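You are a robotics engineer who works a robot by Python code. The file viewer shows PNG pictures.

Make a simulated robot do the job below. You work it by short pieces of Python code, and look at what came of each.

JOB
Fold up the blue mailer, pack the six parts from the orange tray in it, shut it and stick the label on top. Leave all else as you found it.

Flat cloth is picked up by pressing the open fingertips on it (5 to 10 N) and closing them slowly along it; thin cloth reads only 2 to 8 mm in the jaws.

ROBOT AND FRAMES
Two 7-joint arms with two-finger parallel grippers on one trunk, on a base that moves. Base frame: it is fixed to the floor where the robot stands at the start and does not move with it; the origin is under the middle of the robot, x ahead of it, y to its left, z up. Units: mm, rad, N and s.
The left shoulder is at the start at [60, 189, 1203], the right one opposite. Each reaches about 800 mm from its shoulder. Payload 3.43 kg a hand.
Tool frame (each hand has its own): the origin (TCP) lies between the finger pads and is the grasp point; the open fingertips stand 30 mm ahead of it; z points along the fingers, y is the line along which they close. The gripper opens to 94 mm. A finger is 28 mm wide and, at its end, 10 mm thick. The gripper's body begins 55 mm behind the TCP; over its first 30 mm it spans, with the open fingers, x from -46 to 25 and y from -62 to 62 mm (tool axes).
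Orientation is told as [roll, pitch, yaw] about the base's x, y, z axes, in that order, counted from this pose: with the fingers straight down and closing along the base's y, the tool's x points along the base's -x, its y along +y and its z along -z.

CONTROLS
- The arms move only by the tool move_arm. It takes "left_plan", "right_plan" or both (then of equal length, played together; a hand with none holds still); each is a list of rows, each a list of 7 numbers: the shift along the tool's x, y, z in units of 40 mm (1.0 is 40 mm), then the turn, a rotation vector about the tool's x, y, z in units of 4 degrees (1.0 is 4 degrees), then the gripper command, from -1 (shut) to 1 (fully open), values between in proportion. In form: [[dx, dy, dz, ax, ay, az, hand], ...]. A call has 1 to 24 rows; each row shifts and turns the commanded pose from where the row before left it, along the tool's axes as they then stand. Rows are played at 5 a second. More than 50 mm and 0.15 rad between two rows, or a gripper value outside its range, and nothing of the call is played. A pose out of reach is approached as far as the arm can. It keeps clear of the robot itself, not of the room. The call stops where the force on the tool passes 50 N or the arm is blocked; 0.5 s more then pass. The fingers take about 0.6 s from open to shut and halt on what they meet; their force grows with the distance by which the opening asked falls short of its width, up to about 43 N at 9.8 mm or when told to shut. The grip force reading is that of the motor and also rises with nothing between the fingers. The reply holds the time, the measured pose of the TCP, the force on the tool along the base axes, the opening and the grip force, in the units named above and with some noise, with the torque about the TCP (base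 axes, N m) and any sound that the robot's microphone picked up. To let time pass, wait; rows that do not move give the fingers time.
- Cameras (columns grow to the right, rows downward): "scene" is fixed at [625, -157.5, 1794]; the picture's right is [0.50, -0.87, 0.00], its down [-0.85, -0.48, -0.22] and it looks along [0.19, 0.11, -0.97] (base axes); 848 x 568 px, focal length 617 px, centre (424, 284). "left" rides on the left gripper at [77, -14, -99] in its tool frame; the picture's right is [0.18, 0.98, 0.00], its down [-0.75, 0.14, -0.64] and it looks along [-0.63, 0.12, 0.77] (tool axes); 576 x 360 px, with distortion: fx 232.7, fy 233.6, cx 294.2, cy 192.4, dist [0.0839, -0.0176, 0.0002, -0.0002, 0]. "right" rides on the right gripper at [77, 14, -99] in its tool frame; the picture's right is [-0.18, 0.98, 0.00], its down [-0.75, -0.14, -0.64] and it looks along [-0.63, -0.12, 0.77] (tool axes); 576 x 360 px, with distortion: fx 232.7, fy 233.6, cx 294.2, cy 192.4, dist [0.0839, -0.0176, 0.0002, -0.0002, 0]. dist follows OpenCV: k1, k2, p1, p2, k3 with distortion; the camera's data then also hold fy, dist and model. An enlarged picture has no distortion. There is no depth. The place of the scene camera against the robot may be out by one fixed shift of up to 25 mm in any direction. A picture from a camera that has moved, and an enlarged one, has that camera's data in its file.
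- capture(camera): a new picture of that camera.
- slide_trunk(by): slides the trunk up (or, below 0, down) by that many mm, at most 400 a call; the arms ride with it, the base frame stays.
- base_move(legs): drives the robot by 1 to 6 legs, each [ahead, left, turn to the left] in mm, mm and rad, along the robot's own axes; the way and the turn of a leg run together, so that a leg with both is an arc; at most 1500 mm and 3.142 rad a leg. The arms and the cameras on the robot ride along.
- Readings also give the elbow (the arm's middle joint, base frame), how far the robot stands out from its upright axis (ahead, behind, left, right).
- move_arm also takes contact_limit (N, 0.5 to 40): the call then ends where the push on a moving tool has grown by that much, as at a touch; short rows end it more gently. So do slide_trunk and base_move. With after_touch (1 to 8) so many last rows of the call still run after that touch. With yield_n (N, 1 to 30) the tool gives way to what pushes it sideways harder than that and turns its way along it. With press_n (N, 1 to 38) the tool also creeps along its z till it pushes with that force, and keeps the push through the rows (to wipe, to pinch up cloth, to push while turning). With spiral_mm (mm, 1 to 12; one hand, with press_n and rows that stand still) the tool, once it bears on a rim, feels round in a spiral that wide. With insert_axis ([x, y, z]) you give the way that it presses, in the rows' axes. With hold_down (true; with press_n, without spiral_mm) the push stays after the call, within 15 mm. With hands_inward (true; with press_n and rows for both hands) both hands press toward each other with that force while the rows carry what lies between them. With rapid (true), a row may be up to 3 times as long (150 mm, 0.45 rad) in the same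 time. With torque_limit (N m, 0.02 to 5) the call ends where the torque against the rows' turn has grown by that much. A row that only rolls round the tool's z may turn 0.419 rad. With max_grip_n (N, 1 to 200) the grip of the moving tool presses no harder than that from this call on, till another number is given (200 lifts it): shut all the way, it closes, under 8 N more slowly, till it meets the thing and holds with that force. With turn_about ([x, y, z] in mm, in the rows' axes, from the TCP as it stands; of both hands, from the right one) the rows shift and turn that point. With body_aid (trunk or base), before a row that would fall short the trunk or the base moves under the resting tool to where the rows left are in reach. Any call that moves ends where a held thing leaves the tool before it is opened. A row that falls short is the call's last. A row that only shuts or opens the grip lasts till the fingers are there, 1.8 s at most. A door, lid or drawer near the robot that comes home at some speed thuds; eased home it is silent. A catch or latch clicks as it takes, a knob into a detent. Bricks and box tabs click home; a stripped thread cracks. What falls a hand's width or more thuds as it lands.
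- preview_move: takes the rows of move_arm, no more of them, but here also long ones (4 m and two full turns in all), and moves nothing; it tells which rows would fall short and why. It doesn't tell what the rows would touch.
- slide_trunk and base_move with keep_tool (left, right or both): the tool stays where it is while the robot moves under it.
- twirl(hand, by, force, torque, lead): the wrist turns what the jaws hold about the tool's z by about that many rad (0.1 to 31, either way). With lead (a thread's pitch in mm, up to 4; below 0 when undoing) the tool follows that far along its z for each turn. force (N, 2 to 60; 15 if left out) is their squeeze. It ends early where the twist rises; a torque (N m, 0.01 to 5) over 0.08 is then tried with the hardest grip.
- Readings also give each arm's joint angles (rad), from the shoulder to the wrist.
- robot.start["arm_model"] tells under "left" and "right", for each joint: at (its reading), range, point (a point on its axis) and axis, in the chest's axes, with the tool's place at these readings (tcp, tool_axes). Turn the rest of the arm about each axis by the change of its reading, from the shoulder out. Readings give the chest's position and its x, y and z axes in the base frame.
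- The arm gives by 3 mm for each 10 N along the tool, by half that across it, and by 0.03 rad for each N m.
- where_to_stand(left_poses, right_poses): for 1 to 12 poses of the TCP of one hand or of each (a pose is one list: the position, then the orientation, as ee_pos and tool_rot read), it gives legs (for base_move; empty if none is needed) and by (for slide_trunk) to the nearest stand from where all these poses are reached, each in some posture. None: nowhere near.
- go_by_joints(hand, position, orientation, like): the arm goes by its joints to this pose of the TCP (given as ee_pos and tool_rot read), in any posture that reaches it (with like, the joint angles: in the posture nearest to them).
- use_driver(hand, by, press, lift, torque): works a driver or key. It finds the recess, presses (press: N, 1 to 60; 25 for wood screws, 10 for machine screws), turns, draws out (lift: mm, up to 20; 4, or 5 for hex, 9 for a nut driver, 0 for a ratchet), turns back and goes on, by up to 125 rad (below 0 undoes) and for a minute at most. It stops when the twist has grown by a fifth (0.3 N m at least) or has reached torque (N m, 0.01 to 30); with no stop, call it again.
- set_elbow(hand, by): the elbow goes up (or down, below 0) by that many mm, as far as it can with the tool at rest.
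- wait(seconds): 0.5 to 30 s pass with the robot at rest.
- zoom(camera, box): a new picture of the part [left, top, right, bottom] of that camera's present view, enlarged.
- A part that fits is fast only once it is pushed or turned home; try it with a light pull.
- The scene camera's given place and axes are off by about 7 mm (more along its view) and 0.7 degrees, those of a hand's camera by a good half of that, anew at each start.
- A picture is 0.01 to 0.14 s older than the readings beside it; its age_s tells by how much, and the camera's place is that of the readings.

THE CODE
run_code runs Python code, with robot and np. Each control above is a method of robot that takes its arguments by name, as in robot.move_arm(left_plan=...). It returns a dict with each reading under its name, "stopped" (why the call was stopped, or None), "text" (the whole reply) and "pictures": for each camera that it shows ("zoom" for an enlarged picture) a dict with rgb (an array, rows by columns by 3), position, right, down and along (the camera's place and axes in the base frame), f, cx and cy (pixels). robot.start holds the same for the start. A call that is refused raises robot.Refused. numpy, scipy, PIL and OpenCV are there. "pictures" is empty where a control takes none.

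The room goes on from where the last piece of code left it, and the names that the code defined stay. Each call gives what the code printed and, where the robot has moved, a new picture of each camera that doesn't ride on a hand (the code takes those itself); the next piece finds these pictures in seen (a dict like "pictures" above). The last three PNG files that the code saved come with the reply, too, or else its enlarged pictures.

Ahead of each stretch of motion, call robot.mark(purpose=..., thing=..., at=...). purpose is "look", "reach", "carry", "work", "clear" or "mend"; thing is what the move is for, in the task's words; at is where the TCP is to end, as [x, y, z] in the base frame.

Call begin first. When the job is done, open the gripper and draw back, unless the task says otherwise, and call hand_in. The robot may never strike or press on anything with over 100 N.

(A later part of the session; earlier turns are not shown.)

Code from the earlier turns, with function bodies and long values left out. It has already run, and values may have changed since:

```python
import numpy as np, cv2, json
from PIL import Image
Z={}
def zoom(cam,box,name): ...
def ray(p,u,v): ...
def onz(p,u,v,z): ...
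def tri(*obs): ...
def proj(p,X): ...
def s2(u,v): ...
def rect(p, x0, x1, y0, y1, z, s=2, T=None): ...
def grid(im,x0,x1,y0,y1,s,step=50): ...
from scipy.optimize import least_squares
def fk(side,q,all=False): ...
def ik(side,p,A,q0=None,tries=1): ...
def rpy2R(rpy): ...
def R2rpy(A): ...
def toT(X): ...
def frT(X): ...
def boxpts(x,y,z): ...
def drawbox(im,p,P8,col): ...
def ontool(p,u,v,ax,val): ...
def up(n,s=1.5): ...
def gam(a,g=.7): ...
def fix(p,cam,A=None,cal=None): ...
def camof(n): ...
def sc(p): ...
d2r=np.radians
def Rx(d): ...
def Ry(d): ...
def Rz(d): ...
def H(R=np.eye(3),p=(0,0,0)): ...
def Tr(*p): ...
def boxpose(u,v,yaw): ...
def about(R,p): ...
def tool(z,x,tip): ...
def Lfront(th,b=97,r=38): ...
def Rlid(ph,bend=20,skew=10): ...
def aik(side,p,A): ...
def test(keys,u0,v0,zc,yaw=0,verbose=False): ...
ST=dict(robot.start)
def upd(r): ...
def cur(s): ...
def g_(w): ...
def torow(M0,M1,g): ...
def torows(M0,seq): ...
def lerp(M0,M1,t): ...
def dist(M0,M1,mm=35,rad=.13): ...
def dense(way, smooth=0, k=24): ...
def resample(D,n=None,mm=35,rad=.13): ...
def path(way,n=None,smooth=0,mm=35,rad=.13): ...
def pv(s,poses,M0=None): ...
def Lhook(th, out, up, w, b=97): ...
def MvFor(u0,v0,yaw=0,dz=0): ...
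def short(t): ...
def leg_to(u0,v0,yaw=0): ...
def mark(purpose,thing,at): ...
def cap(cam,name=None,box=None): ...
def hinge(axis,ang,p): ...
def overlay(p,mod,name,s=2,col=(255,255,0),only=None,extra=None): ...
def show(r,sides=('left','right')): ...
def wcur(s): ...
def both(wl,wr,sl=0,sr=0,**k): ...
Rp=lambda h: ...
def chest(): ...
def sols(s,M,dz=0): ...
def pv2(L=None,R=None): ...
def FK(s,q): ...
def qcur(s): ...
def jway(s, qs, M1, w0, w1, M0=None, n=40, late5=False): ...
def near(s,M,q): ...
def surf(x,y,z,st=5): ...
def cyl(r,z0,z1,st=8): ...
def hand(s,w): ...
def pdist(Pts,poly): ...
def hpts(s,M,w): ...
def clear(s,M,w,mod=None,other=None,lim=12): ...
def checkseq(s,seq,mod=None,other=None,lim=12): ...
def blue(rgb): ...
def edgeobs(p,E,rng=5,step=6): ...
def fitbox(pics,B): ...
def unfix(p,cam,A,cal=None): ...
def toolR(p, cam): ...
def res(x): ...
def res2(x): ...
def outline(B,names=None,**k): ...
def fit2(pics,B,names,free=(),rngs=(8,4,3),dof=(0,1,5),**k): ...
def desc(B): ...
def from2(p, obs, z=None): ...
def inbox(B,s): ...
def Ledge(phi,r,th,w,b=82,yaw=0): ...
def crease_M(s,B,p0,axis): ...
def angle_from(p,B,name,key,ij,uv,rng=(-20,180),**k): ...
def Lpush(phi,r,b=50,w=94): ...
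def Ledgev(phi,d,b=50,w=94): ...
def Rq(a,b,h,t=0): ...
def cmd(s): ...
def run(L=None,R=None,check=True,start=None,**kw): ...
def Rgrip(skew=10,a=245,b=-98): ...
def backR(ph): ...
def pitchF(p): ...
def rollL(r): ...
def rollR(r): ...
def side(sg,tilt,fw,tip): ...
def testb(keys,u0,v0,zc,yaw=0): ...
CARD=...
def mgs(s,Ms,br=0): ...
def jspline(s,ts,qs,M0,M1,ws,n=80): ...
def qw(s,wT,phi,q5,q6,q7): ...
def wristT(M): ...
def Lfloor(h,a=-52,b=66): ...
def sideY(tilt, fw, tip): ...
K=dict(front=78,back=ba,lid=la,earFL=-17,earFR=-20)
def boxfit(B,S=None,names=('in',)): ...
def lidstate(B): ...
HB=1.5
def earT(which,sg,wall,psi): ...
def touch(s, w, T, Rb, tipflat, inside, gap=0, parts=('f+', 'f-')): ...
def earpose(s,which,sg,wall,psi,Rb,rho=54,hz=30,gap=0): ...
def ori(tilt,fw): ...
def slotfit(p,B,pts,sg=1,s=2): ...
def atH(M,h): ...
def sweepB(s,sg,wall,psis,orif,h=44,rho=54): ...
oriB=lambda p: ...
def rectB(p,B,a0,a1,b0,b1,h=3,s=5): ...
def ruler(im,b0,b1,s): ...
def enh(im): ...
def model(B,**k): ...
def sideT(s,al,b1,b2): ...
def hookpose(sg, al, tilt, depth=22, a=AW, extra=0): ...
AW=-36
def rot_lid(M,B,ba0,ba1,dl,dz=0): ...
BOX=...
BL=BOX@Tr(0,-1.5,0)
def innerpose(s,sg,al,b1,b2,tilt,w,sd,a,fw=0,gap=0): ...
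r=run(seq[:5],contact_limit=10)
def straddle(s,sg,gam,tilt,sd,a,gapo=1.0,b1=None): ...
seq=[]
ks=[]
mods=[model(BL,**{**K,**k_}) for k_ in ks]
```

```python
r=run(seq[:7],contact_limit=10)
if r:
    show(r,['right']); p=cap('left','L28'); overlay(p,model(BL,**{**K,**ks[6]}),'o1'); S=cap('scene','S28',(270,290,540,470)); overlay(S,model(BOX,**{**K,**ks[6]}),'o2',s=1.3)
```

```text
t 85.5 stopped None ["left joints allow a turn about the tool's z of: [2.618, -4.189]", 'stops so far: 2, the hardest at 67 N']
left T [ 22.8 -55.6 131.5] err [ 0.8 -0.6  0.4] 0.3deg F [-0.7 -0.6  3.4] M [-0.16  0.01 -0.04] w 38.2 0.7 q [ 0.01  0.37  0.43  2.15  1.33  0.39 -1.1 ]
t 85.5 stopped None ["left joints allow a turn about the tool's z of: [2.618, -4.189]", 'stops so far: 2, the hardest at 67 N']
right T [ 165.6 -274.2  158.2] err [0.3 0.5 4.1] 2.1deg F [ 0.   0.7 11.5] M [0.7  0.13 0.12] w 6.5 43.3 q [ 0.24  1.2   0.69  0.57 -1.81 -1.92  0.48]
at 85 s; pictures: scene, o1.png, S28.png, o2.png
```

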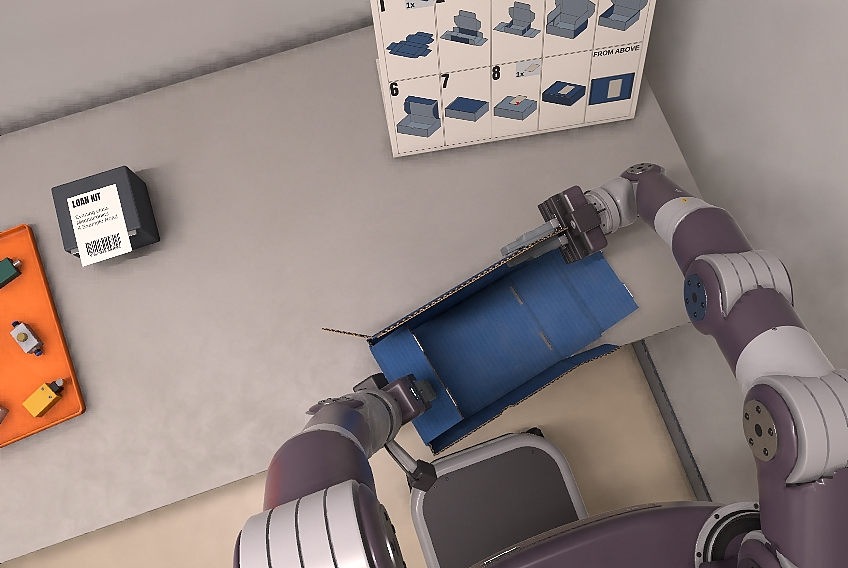

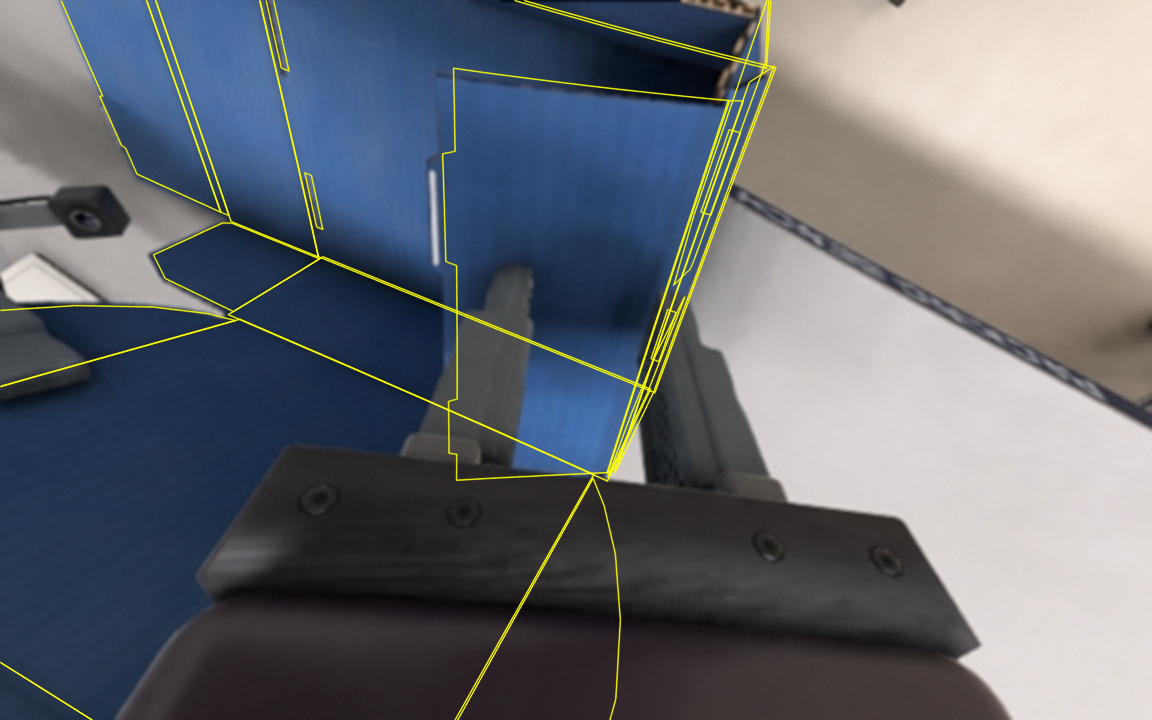

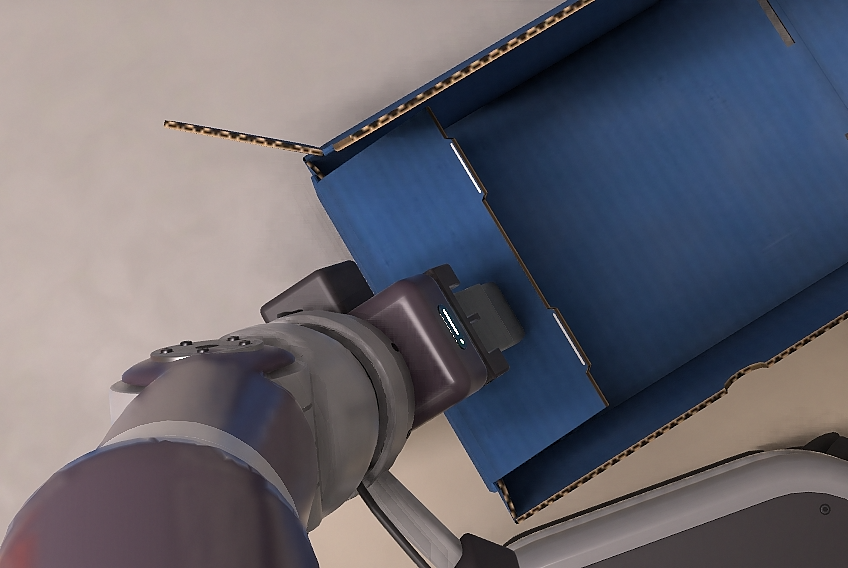

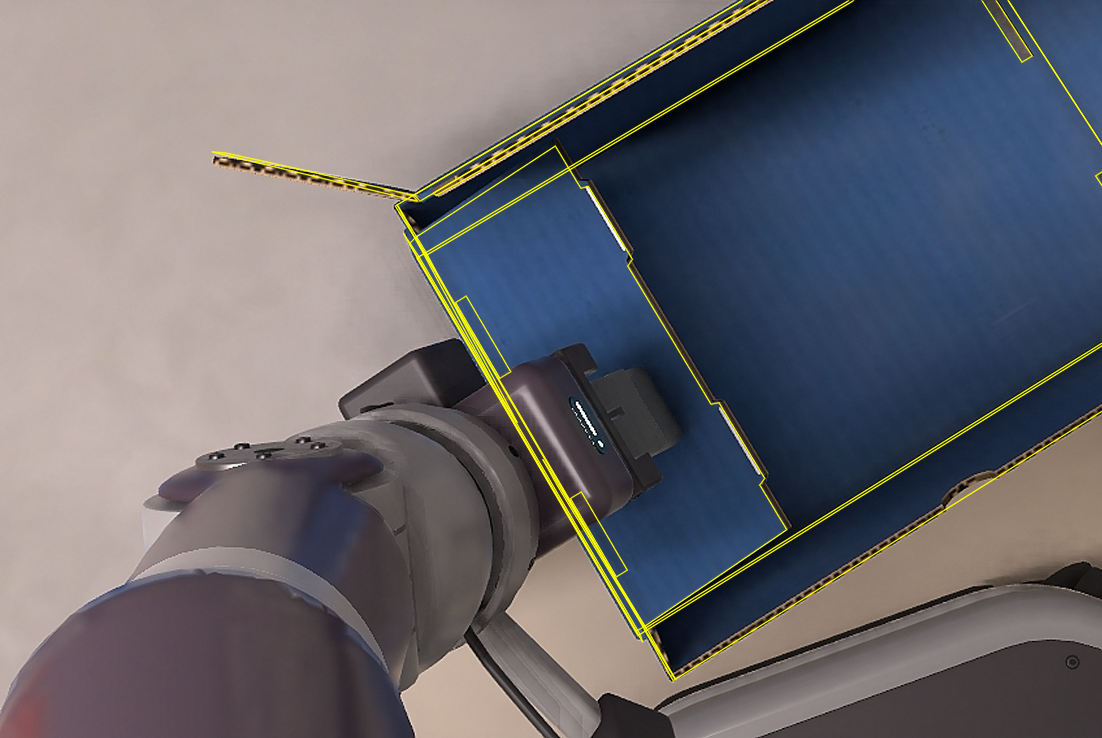

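```python
def straddle(s,sg,gam,tilt,sd,a,gapo=1.0,fw=0):
    b1=min(gam/2,80); fo_='f+' if sg>0 else 'f-'; w=50.
    for _ in range(8):
        M=innerpose(s,sg,90,b1,gam-b1,tilt,w,sd,a,fw); F=hand(s,w)[fo_]@M[:3,:3].T+M[:3,3]
        ok=F[:,2]<max(76,F[:,2].min()+3); d=(sg*F[ok,1]).min()-(127.2+gapo); w-=d/np.cos(d2r(tilt))
    return M,w,round(float(F[:,2].min()),1)
seq2=[seq[7]];ks2=[ks[7]]
for gm,tl,a,sd,gp,fw in((85,17,-13,50,4,-1),(98,14,-12,50,1.5,-2),(111,11,-10,51,1,-3),(124,8,-9,52,1,-4),(137,6,-8,53,1.5,-4),(149,4,-8,54,2,-4),(160,2,-8,55,2.5,-4)):
    M,w,hl=straddle('left',1,gm,tl,sd,a,gp,fw); print(gm,round(w,1),hl,end=' | '); seq2.append((BL@M,g_(w))); ks2.append(dict(outL=90,spL=gm/2,inL=gm/2))
checkseq('left',seq2,[{k:v for k,v in model(BL,**{**K,**k_}).items() if k[-1]!='L' or k=='wingL'} for k_ in ks2],('right',cur('right'),6),lim=14)
r=run(seq2,contact_limit=18)
if r:
    show(r,['right']); p=cap('left','L29'); overlay(p,model(BL,**{**K,**ks2[-1]}),'o1'); S=cap('scene','S29',(270,290,540,470))
```

```text
85 57.6 65.2 | 98 55.2 58.4 | 111 53.8 50.7 | 124 50.6 43.1 | 137 45.5 35.1 | 149 38.7 28.6 | 160 30.9 23.6 | left 4 {'wrist/tuck': 13.2}
left 5 {'wrist/tuck': 9.5}
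left 6 {'wrist/tuck': 7.3}
left 7 {'wrist/tuck': 5.8}
t 88.0 stopped stopped in row 5 (left hand): the force on the tool changed by as much as was asked; the commanded pose now lies on the row's line, as far along as the tool got ["left joints allow a turn about the tool's z of: [2.793, -3.84]", 'stops so far: 2, the hardest at 67 N', "stopped in row 5 (left hand): the force on the tool changed by as much as was asked; the commanded pose now lies on the row's line, as far along as the tool got"]
left T [ 31.2 -60.5  97. ] err [-2.1 -6.  41.6] 11.0deg F [-1.3 -0.2  4. ] M [-0.09 -0.03 -0.08] w 50.7 1.5 q [-0.11  0.6   0.23  2.16  1.08  0.26 -0.77]
t 88.0 stopped stopped in row 5 (left hand): the force on the tool changed by as much as was asked; the commanded pose now lies on the row's line, as far along as the tool got ["left joints allow a turn about the tool's z of: [2.793, -3.84]", 'stops so far: 2, the hardest at 67 N', "stopped in row 5 (left hand): the force on the tool changed by as much as was asked; the commanded pose now lies on the row's line, as far along as the tool got"]
right T [ 166.9 -274.5  157. ] err [1.6 0.2 2.9] 1.9deg F [1.3 0.7 4.1] M [-0.13  0.12 -0.04] w 6.5 43.0 q [ 0.24  1.2   0.7   0.58 -1.81 -1.91  0.48]
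at 88 s; pictures: scene, L29.png, o1.png, S29.png
```

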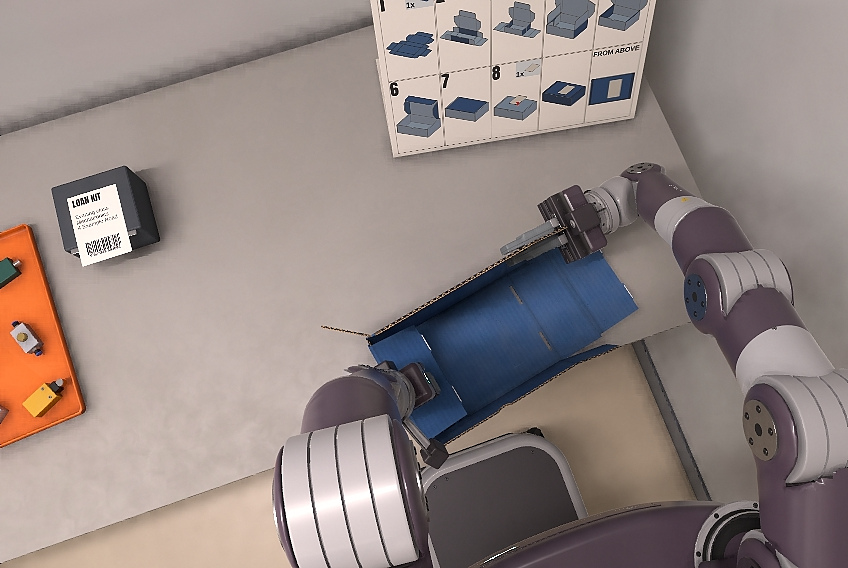

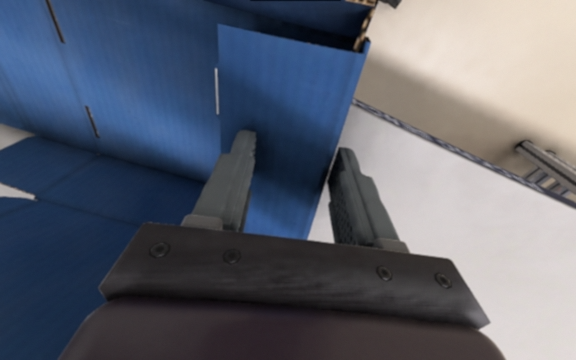

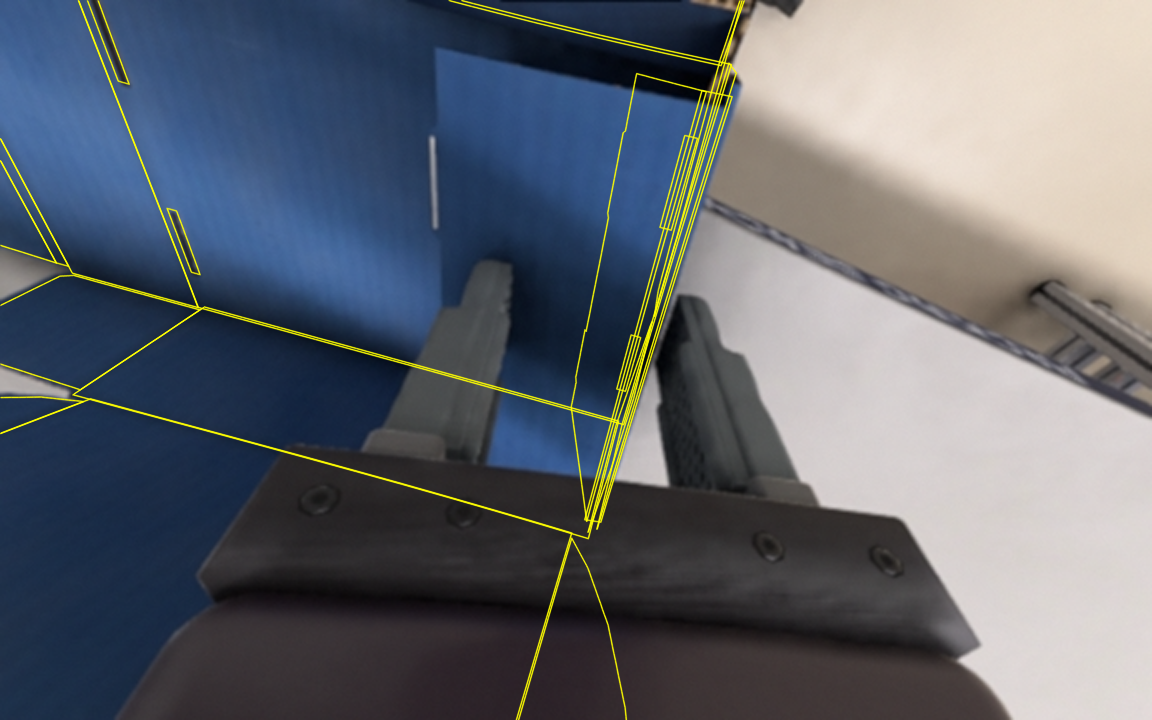

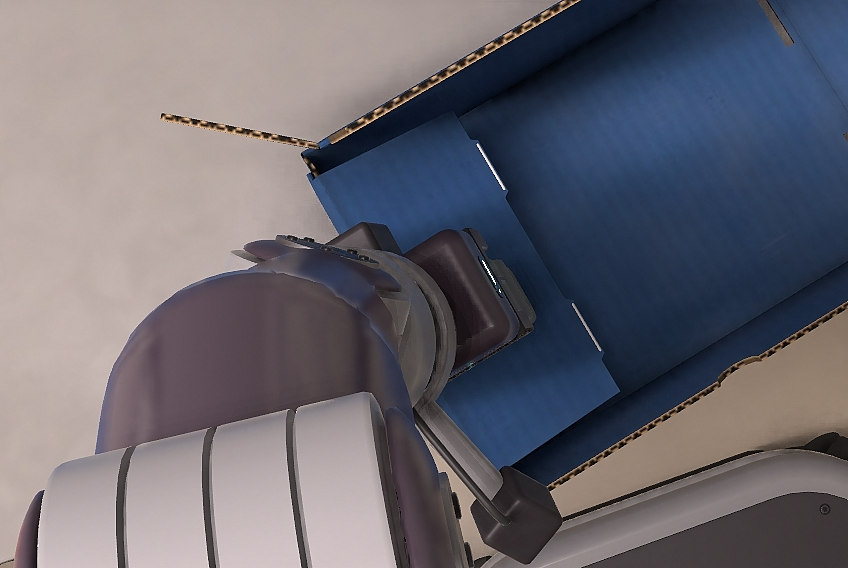

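```python
p=cap('left','L29z',(320,0,410,75)); Image.fromarray(gam(cv2.resize(p['rgb'],None,fx=2,fy=2,interpolation=cv2.INTER_CUBIC),.6)).save('a.png')
p=cap('left','L29y',(290,120,400,250)); Image.fromarray(gam(cv2.resize(p['rgb'],None,fx=2,fy=2,interpolation=cv2.INTER_CUBIC),.6)).save('b.png')
p=cap('scene','S29z',(350,320,410,360)); Image.fromarray(gam(p['rgb'],.7)).save('c.png')
print((inbox(BL,'left')@np.array([[0,25.3,30,1],[0,-25.3,30,1]]).T).T.round(1)); lidstate(BOX)
```

```text
[[-10.5 127.8  62.1   1. ]
 [-11.   78.5  73.4   1. ]]
back 79.4 len 72.1 lid 100.0 yaw -4.7
at 88 s; pictures: b.png, S29z.png, c.png
```

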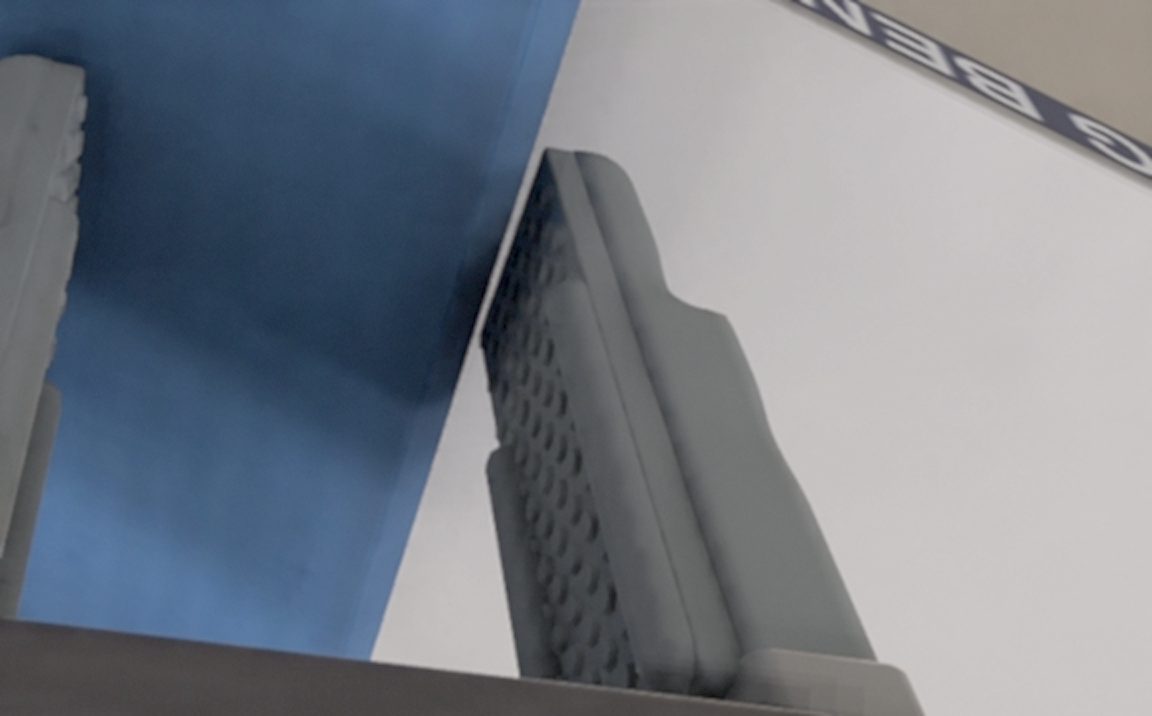

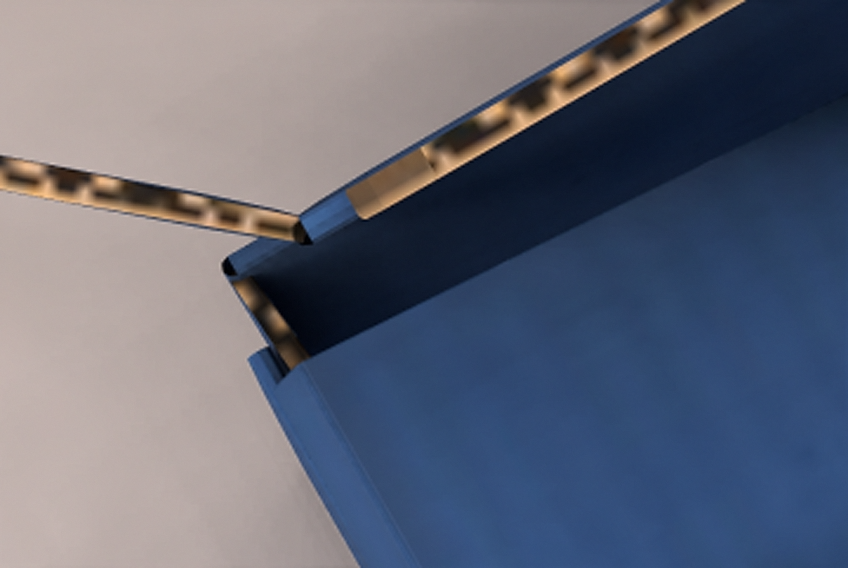

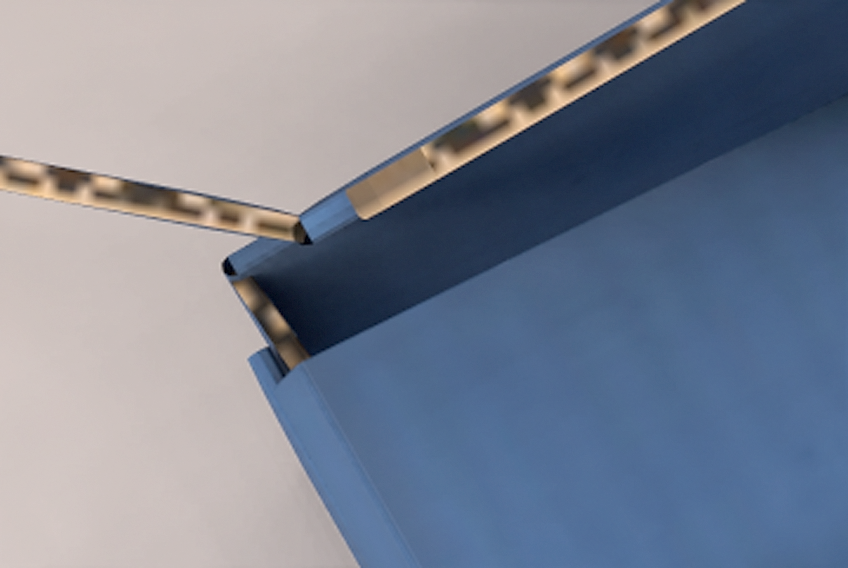

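View /workdir/runs/start0/a.png

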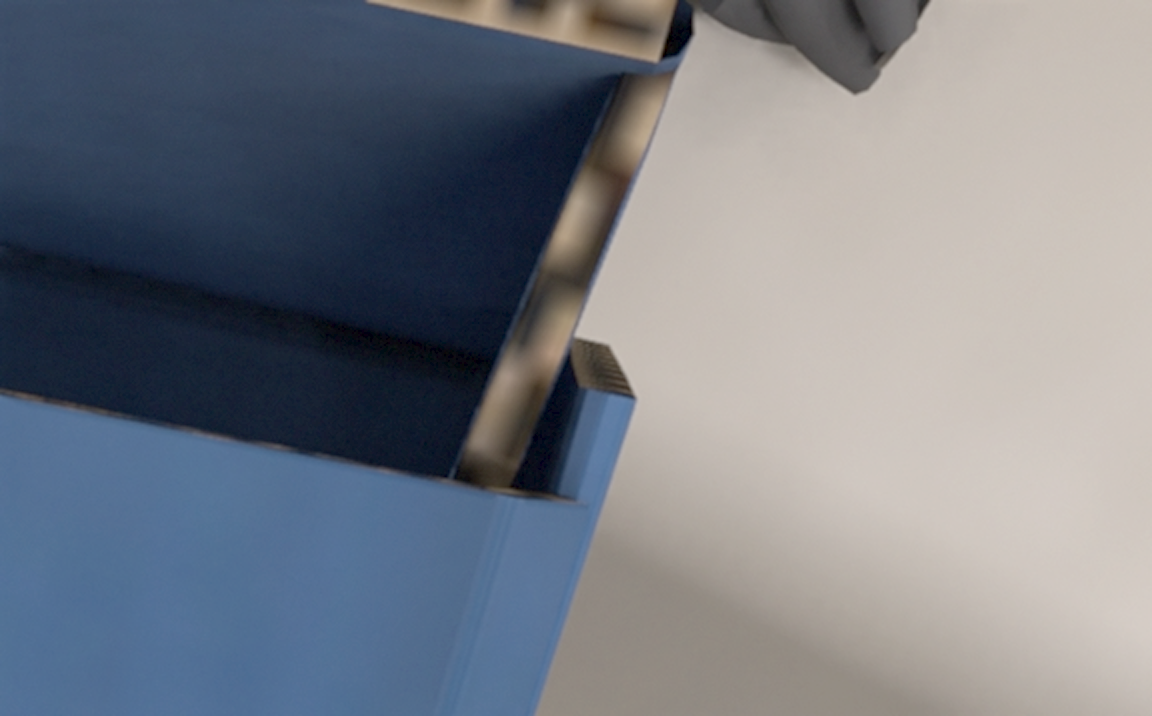

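```python
S=cap('scene','S30')
Bs_=BOX@about(Rz(-.8),(40,-125,0)); overlay(Z['S29'],model(Bs_,**{**K,'front':77.5,'outL':89,'spL':40,'inL':58}),'o2',s=1.3)
BOX=Bs_; BL=BOX@Tr(0,-.5,0); overlay(Z['L29'],model(BL,**{**K,'front':77.5,'outL':89,'spL':40,'inL':58}),'o1')
def diagR(yaw,tilt,fw=0): return Rz(yaw)@side(1,tilt,fw,(0,0,0))[:3,:3]
for tl in(0,5,10):
    M=BL@H(diagR(50,tl),(-55,100,98)); Q,mg=sols('left',M); Q=Q[Q[:,5]>0]; print(tl,Q[::2,[1,2,3,4,5]].round(2).tolist())
print(qcur('left'))
```

```text
0 [[-0.28, 1.5, 1.4, -0.0, 0.52], [-0.2, 1.4, 1.48, -0.0, 0.47], [-0.12, 1.28, 1.57, -0.0, 0.42], [-0.04, 1.17, 1.65, -0.0, 0.37], [0.04, 1.04, 1.74, -0.0, 0.32], [0.14, 0.9, 1.84, -0.0, 0.27], [0.24, 0.75, 1.94, -0.0, 0.22], [0.35, 0.58, 2.05, -0.0, 0.17], [0.48, 0.36, 2.18, -0.0, 0.12], [0.69, -0.01, 2.39, -0.0, 0.07]]
5 [[-0.27, 1.43, 1.54, 0.04, 0.35], [-0.19, 1.33, 1.62, 0.05, 0.3], [-0.11, 1.21, 1.7, 0.06, 0.25], [-0.02, 1.1, 1.78, 0.07, 0.2], [0.07, 0.97, 1.86, 0.1, 0.15], [0.16, 0.83, 1.96, 0.14, 0.11], [0.27, 0.68, 2.05, 0.26, 0.06], [0.38, 0.5, 2.17, 1.29, 0.02], [0.53, 0.26, 2.31, 2.83, 0.05]]
10 [[-0.3, 1.42, 1.63, 0.14, 0.22], [-0.22, 1.32, 1.7, 0.19, 0.17], [-0.14, 1.21, 1.77, 0.26, 0.12], [-0.05, 1.1, 1.85, 0.43, 0.08], [0.04, 0.98, 1.93, 1.04, 0.04], [0.14, 0.85, 2.01, 2.35, 0.04], [0.24, 0.71, 2.1, 2.77, 0.09]]
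[-0.106  0.602  0.234  2.157  1.08   0.262 -0.766]
at 88 s; pictures: S30.png, o2.png, o1.png
```

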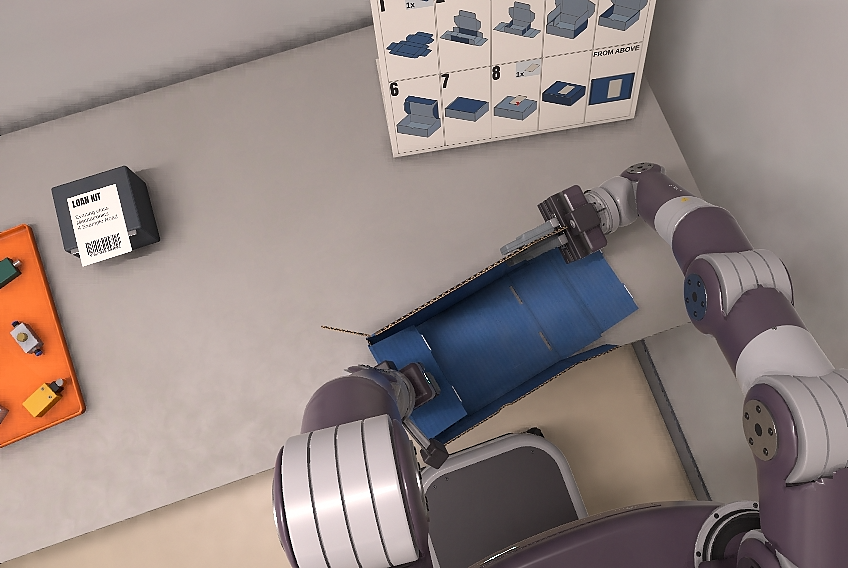

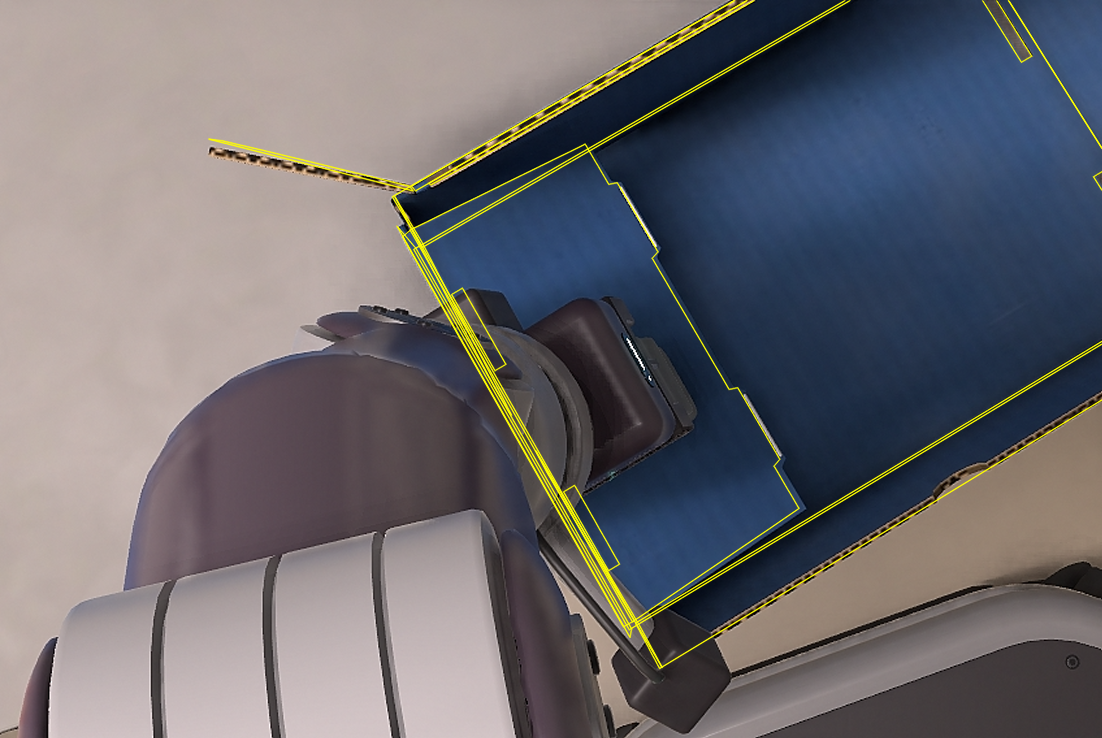

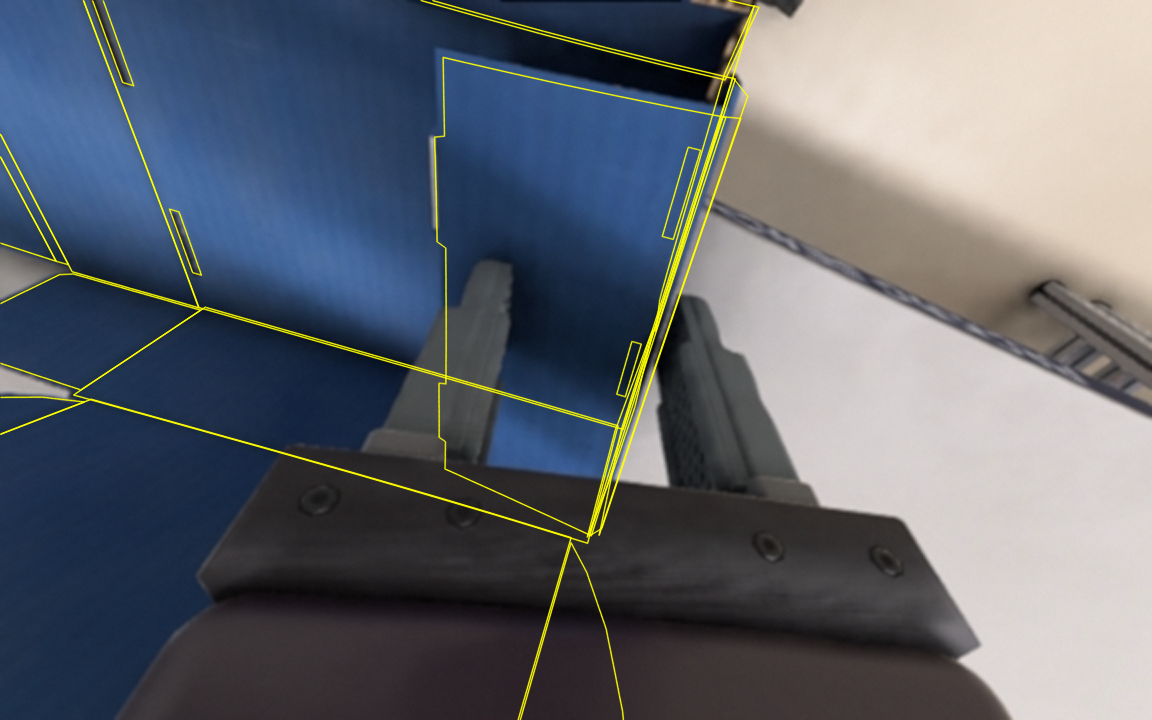

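```python
BOX=BOX@about(Rz(.7),(40,-125,0)); BL=BOX@Tr(0,-1,0); ba,la=lidstate(BOX)
Nr=inbox(BOX,'right'); R0c=cur('right'); R0c=BOX@about(Rx(-1.5),Nr[:3,3])@Nr
pr=[(rot_lid(R0c,BOX,ba,ba+(91-ba)*t,-4*t,-4*min(1,3*t)),-1) for t in(.1,.33,.55,.78,1,1)]
checkseq('right',pr,CARD,('left',cur('left'),51),lim=20)
mark('work','blue mailer back wall',pr[-1][0])
r=run(R=pr); show(r,['left'])
S=cap('scene','S31',(270,290,540,470)); ba,la=lidstate(BOX); K.update(back=ba,lid=la,front=79)
overlay(S,model(BOX,**{**K,'outL':89,'spL':45,'inL':53}),'o2',s=1.3); p=cap('left','L31'); overlay(p,model(BL,**{**K,'outL':89,'spL':45,'inL':53}),'o1')
```

```text
back 79.4 len 72.1 lid 100.0 yaw -4.6
t 89.3 stopped None ["right joints allow a turn about the tool's z of: [2.618, -3.665]", 'stops so far: 2, the hardest at 67 N']
right T [ 159.7 -275.7  158.5] err [1.2 0.6 3.3] 2.1deg F [ 2.1  0.3 13.7] M [ 0.71 -0.35 -0.01] w 6.5 43.1 q [ 0.25  1.16  0.73  0.61 -1.82 -1.9   0.49]
t 89.3 stopped None ["right joints allow a turn about the tool's z of: [2.618, -3.665]", 'stops so far: 2, the hardest at 67 N']
left T [ 30.1 -59.8  95.8] err [-3.2 -5.3 40.4] 10.7deg F [0.2 1.3 4.2] M [-0.03 -0.07  0.02] w 50.4 1.1 q [-0.11  0.6   0.23  2.16  1.08  0.26 -0.76]
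back 88.2 len 71.7 lid 97.4 yaw -4.7
at 89 s; pictures: scene, o2.png, L31.png, o1.png
```

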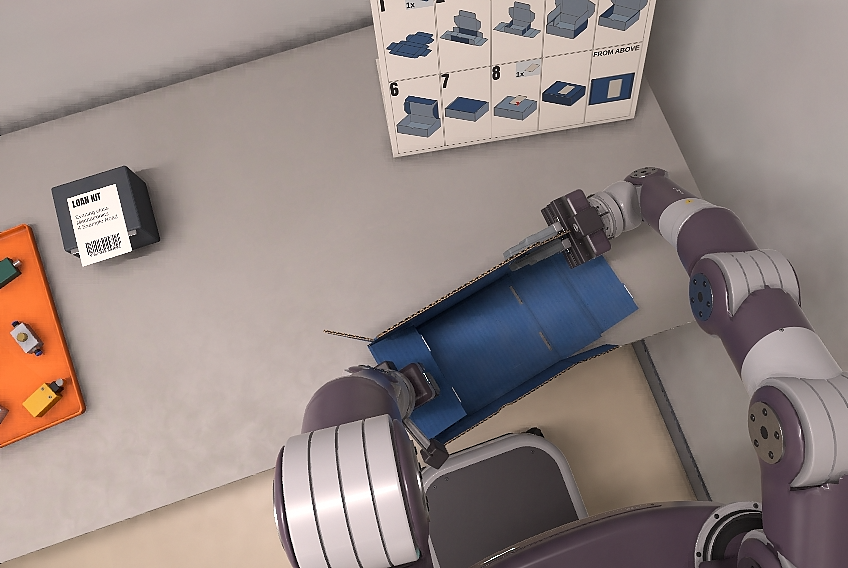

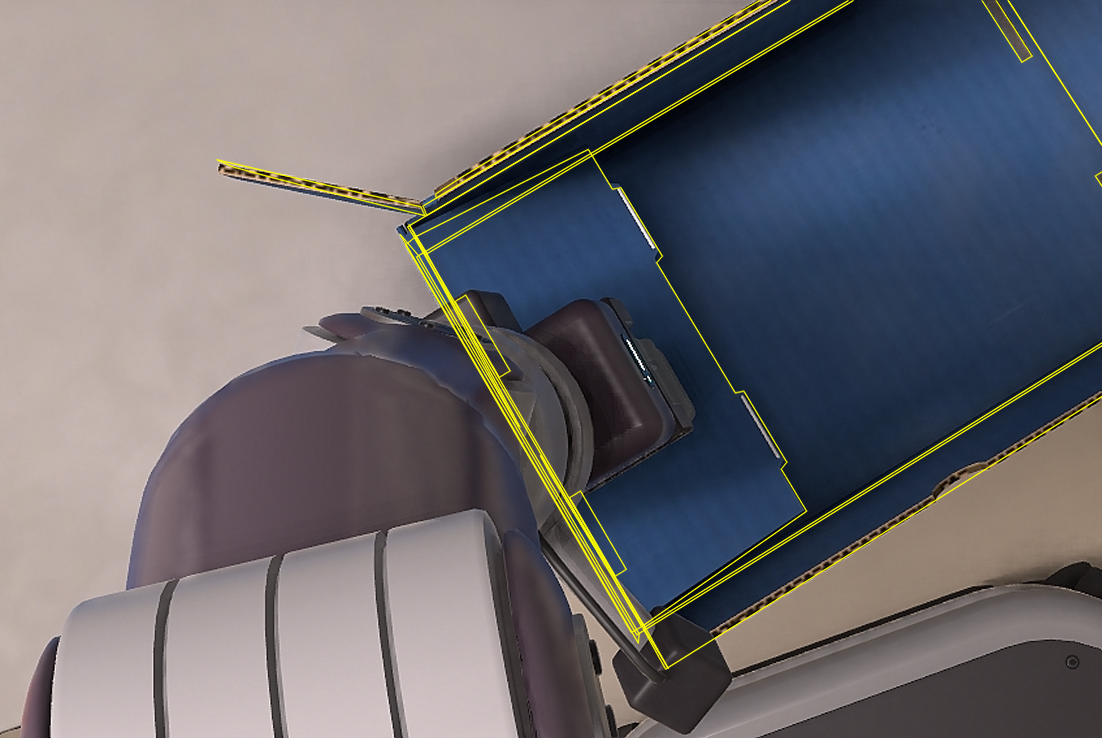

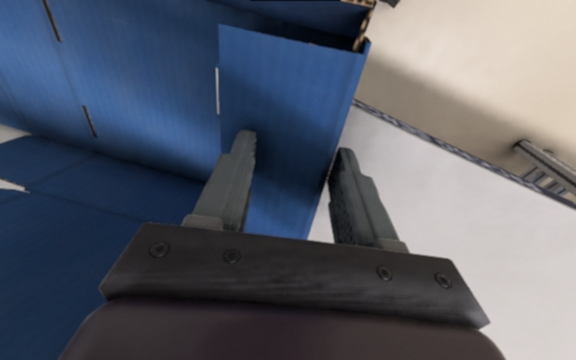

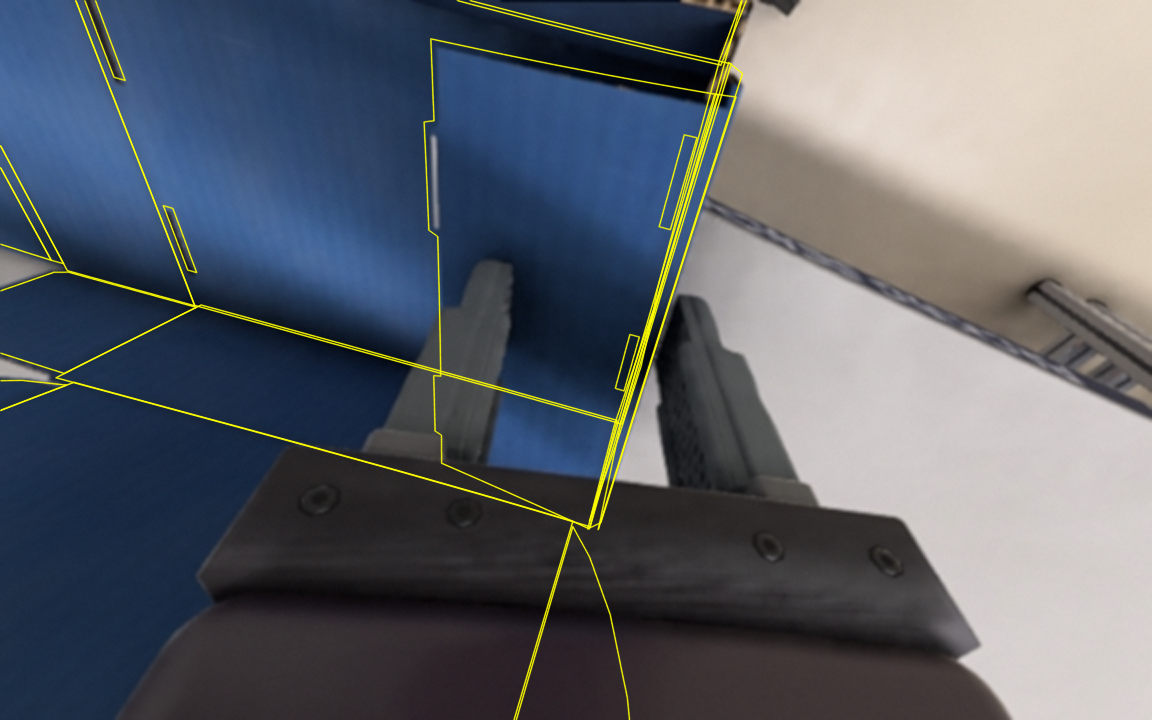

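```python
print(K); print(desc(cur('left'))); print(desc(cur('right')))
p=cap('scene','s0'); pl=cap('left','l0'); pr=cap('right','r0')
```

```text
{'front': 79, 'back': np.float64(88.20948352457086), 'lid': np.float64(9.19769640368311), 'earFL': np.float64(89.0), 'earFR': -20, 'earBL': 88, 'wingL': -44}
(array([ 30.1, -59.8,  95.8]), array([-167.3,   -2.6, -169.1]))
(array([ 159.7, -275.7,  158.5]), array([-47.5,  79.8,  50.5]))
at 89 s; pictures: s0.png, l0.png, r0.png
```

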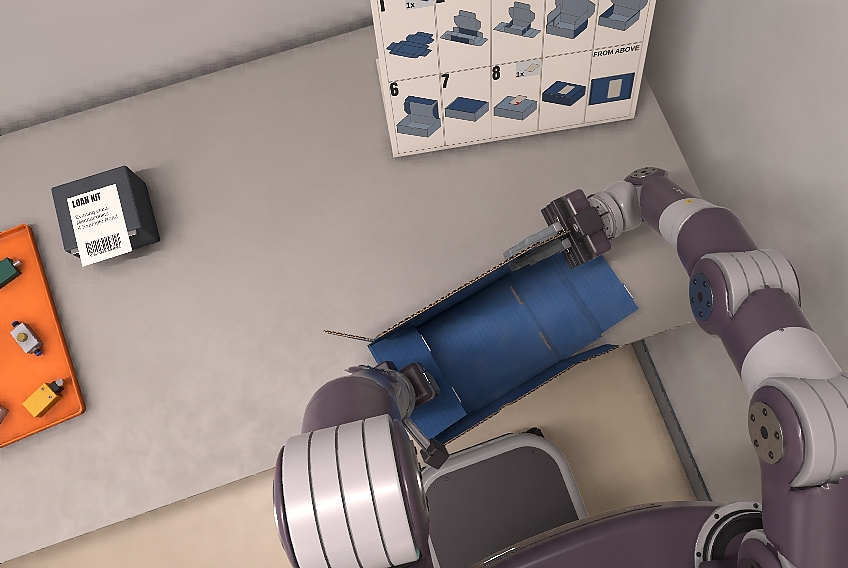

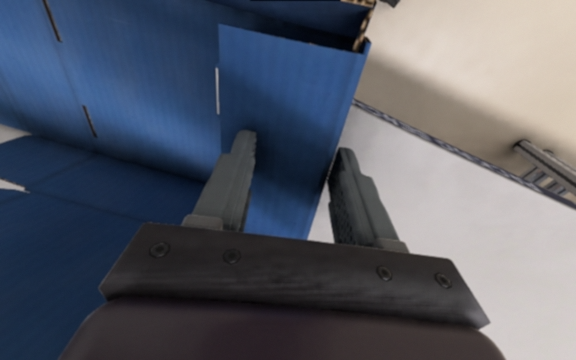

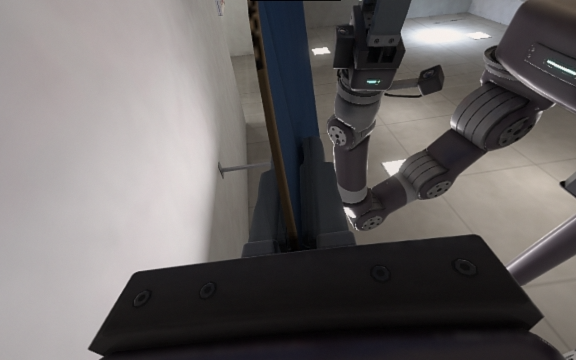

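```python
print(desc(BOX),desc(BL))
pl=cap('left','l1',box=(200,0,440,150))
```

```text
(array([  63.1, -164.4,    0. ]), array([ 0.,  0., 12.])) (array([  63.3, -165.4,    0. ]), array([ 0.,  0., 12.]))
at 89 s; pictures: l1.png
```

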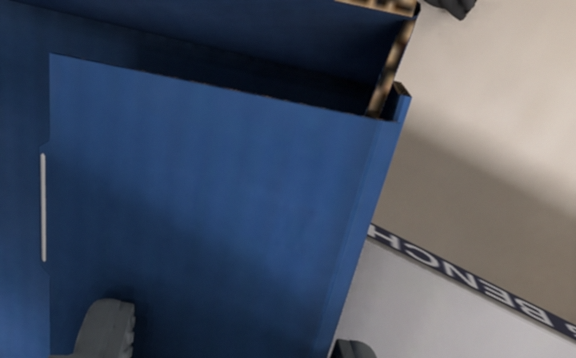

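```python
pl=cap('left','l1',box=(300,0,400,64))
pl2=cap('left','l2',box=(200,0,440,150))
K2=dict(K); K2.update(outL=90,spL=50,inL=50)
overlay(pl2,model(BL,**K2),'o1',s=2,only=('front','earFL','outL','spL','inL','slotL'))
print(inbox(BL,'left').round(2))
print(ST['left_force'],ST['right_force'])
```

```text
[[ -1.     0.01  -0.05 -10.59]
 [  0.02   0.98  -0.22 110.22]
 [  0.04  -0.22  -0.97  95.77]
 [  0.     0.     0.     1.  ]]
[-0.9, 1.0, 4.2] [1.2, 1.8, 13.7]
at 89 s; pictures: l1.png, l2.png, o1.png
```

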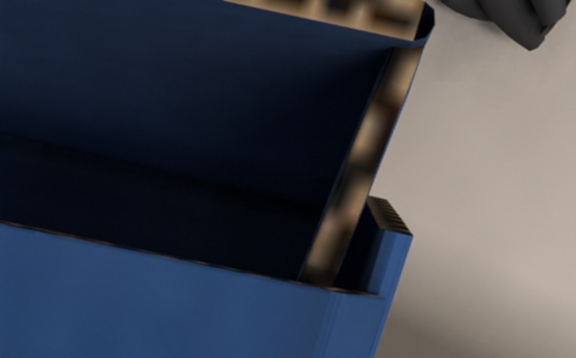

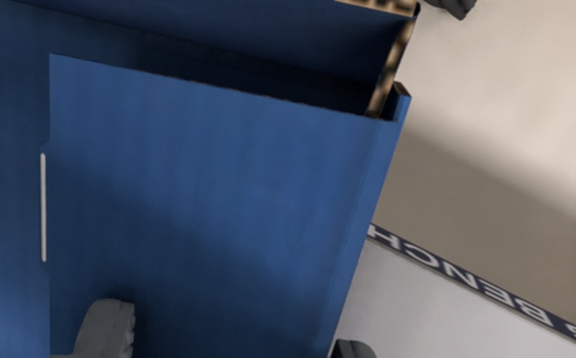

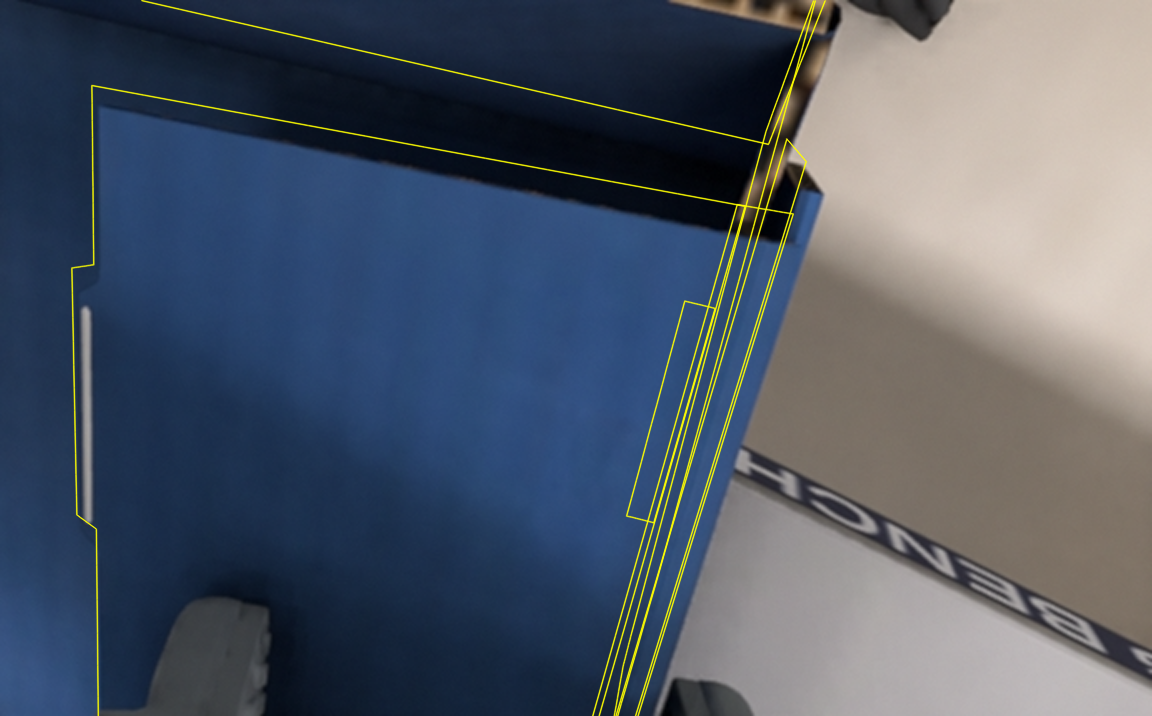

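```python
print(HB)
l1=Z['l1']; l2=Z['l2']
def P3(T,p): return (T@np.r_[p,1])[:3]
def pts(x):
    da,db,al,b1,b2,fr=x; B=BL@Tr(da,db,0); O,Sp,I=sideT(1,al,b1,b2); F=hinge('y',fr,(-82.5,0))
    return [(l2,P3(B@I,(-75,276.2,0)),(50,55)),(l2,P3(B@I,(-58,276.2,0)),(50,140)),(l2,P3(B@I,(-27,276.2,0)),(50,270)),
      (l1,P3(B@O,(-82.7,198.6,0)),(412,235)),(l1,P3(B@O,(-82.7,198.6,3)),(385,230)),(l1,P3(B@I,(-78.5,205.6,0)),(335,290)),(l1,P3(B@Sp,(-78.5,198.6,0)),(378,295)),
      (l1,P3(B@F,(-153.7,122.5,3)),(414,40))]
def res(x):
    r=[]
    for p,X,uv in pts(x): r+=list((proj(p,X)[0]-uv)/(p['f']/232.7))
    return np.r_[r,(x-[3,1,89,50,50,80])*[.05,.3,.05,.01,.01,.01]]
s=least_squares(res,[3,1,89,50,50,80.]); print(s.x.round(1),s.fun.round(1))
ps=cap('scene','s1',box=(340,300,500,460))
```

```text
1.5
[ 1.9  0.8 90.5 31.  70.3 79.6] [ 0.1  0.   0.3  1.6  0.6  1.9  0.3 -0.6 -1.6 -1.2 -1.6 -0.6  2.3 -0.2  0.   0.  -0.1 -0.1  0.1 -0.2  0.2 -0. ]
at 89 s; pictures: s1.png
```

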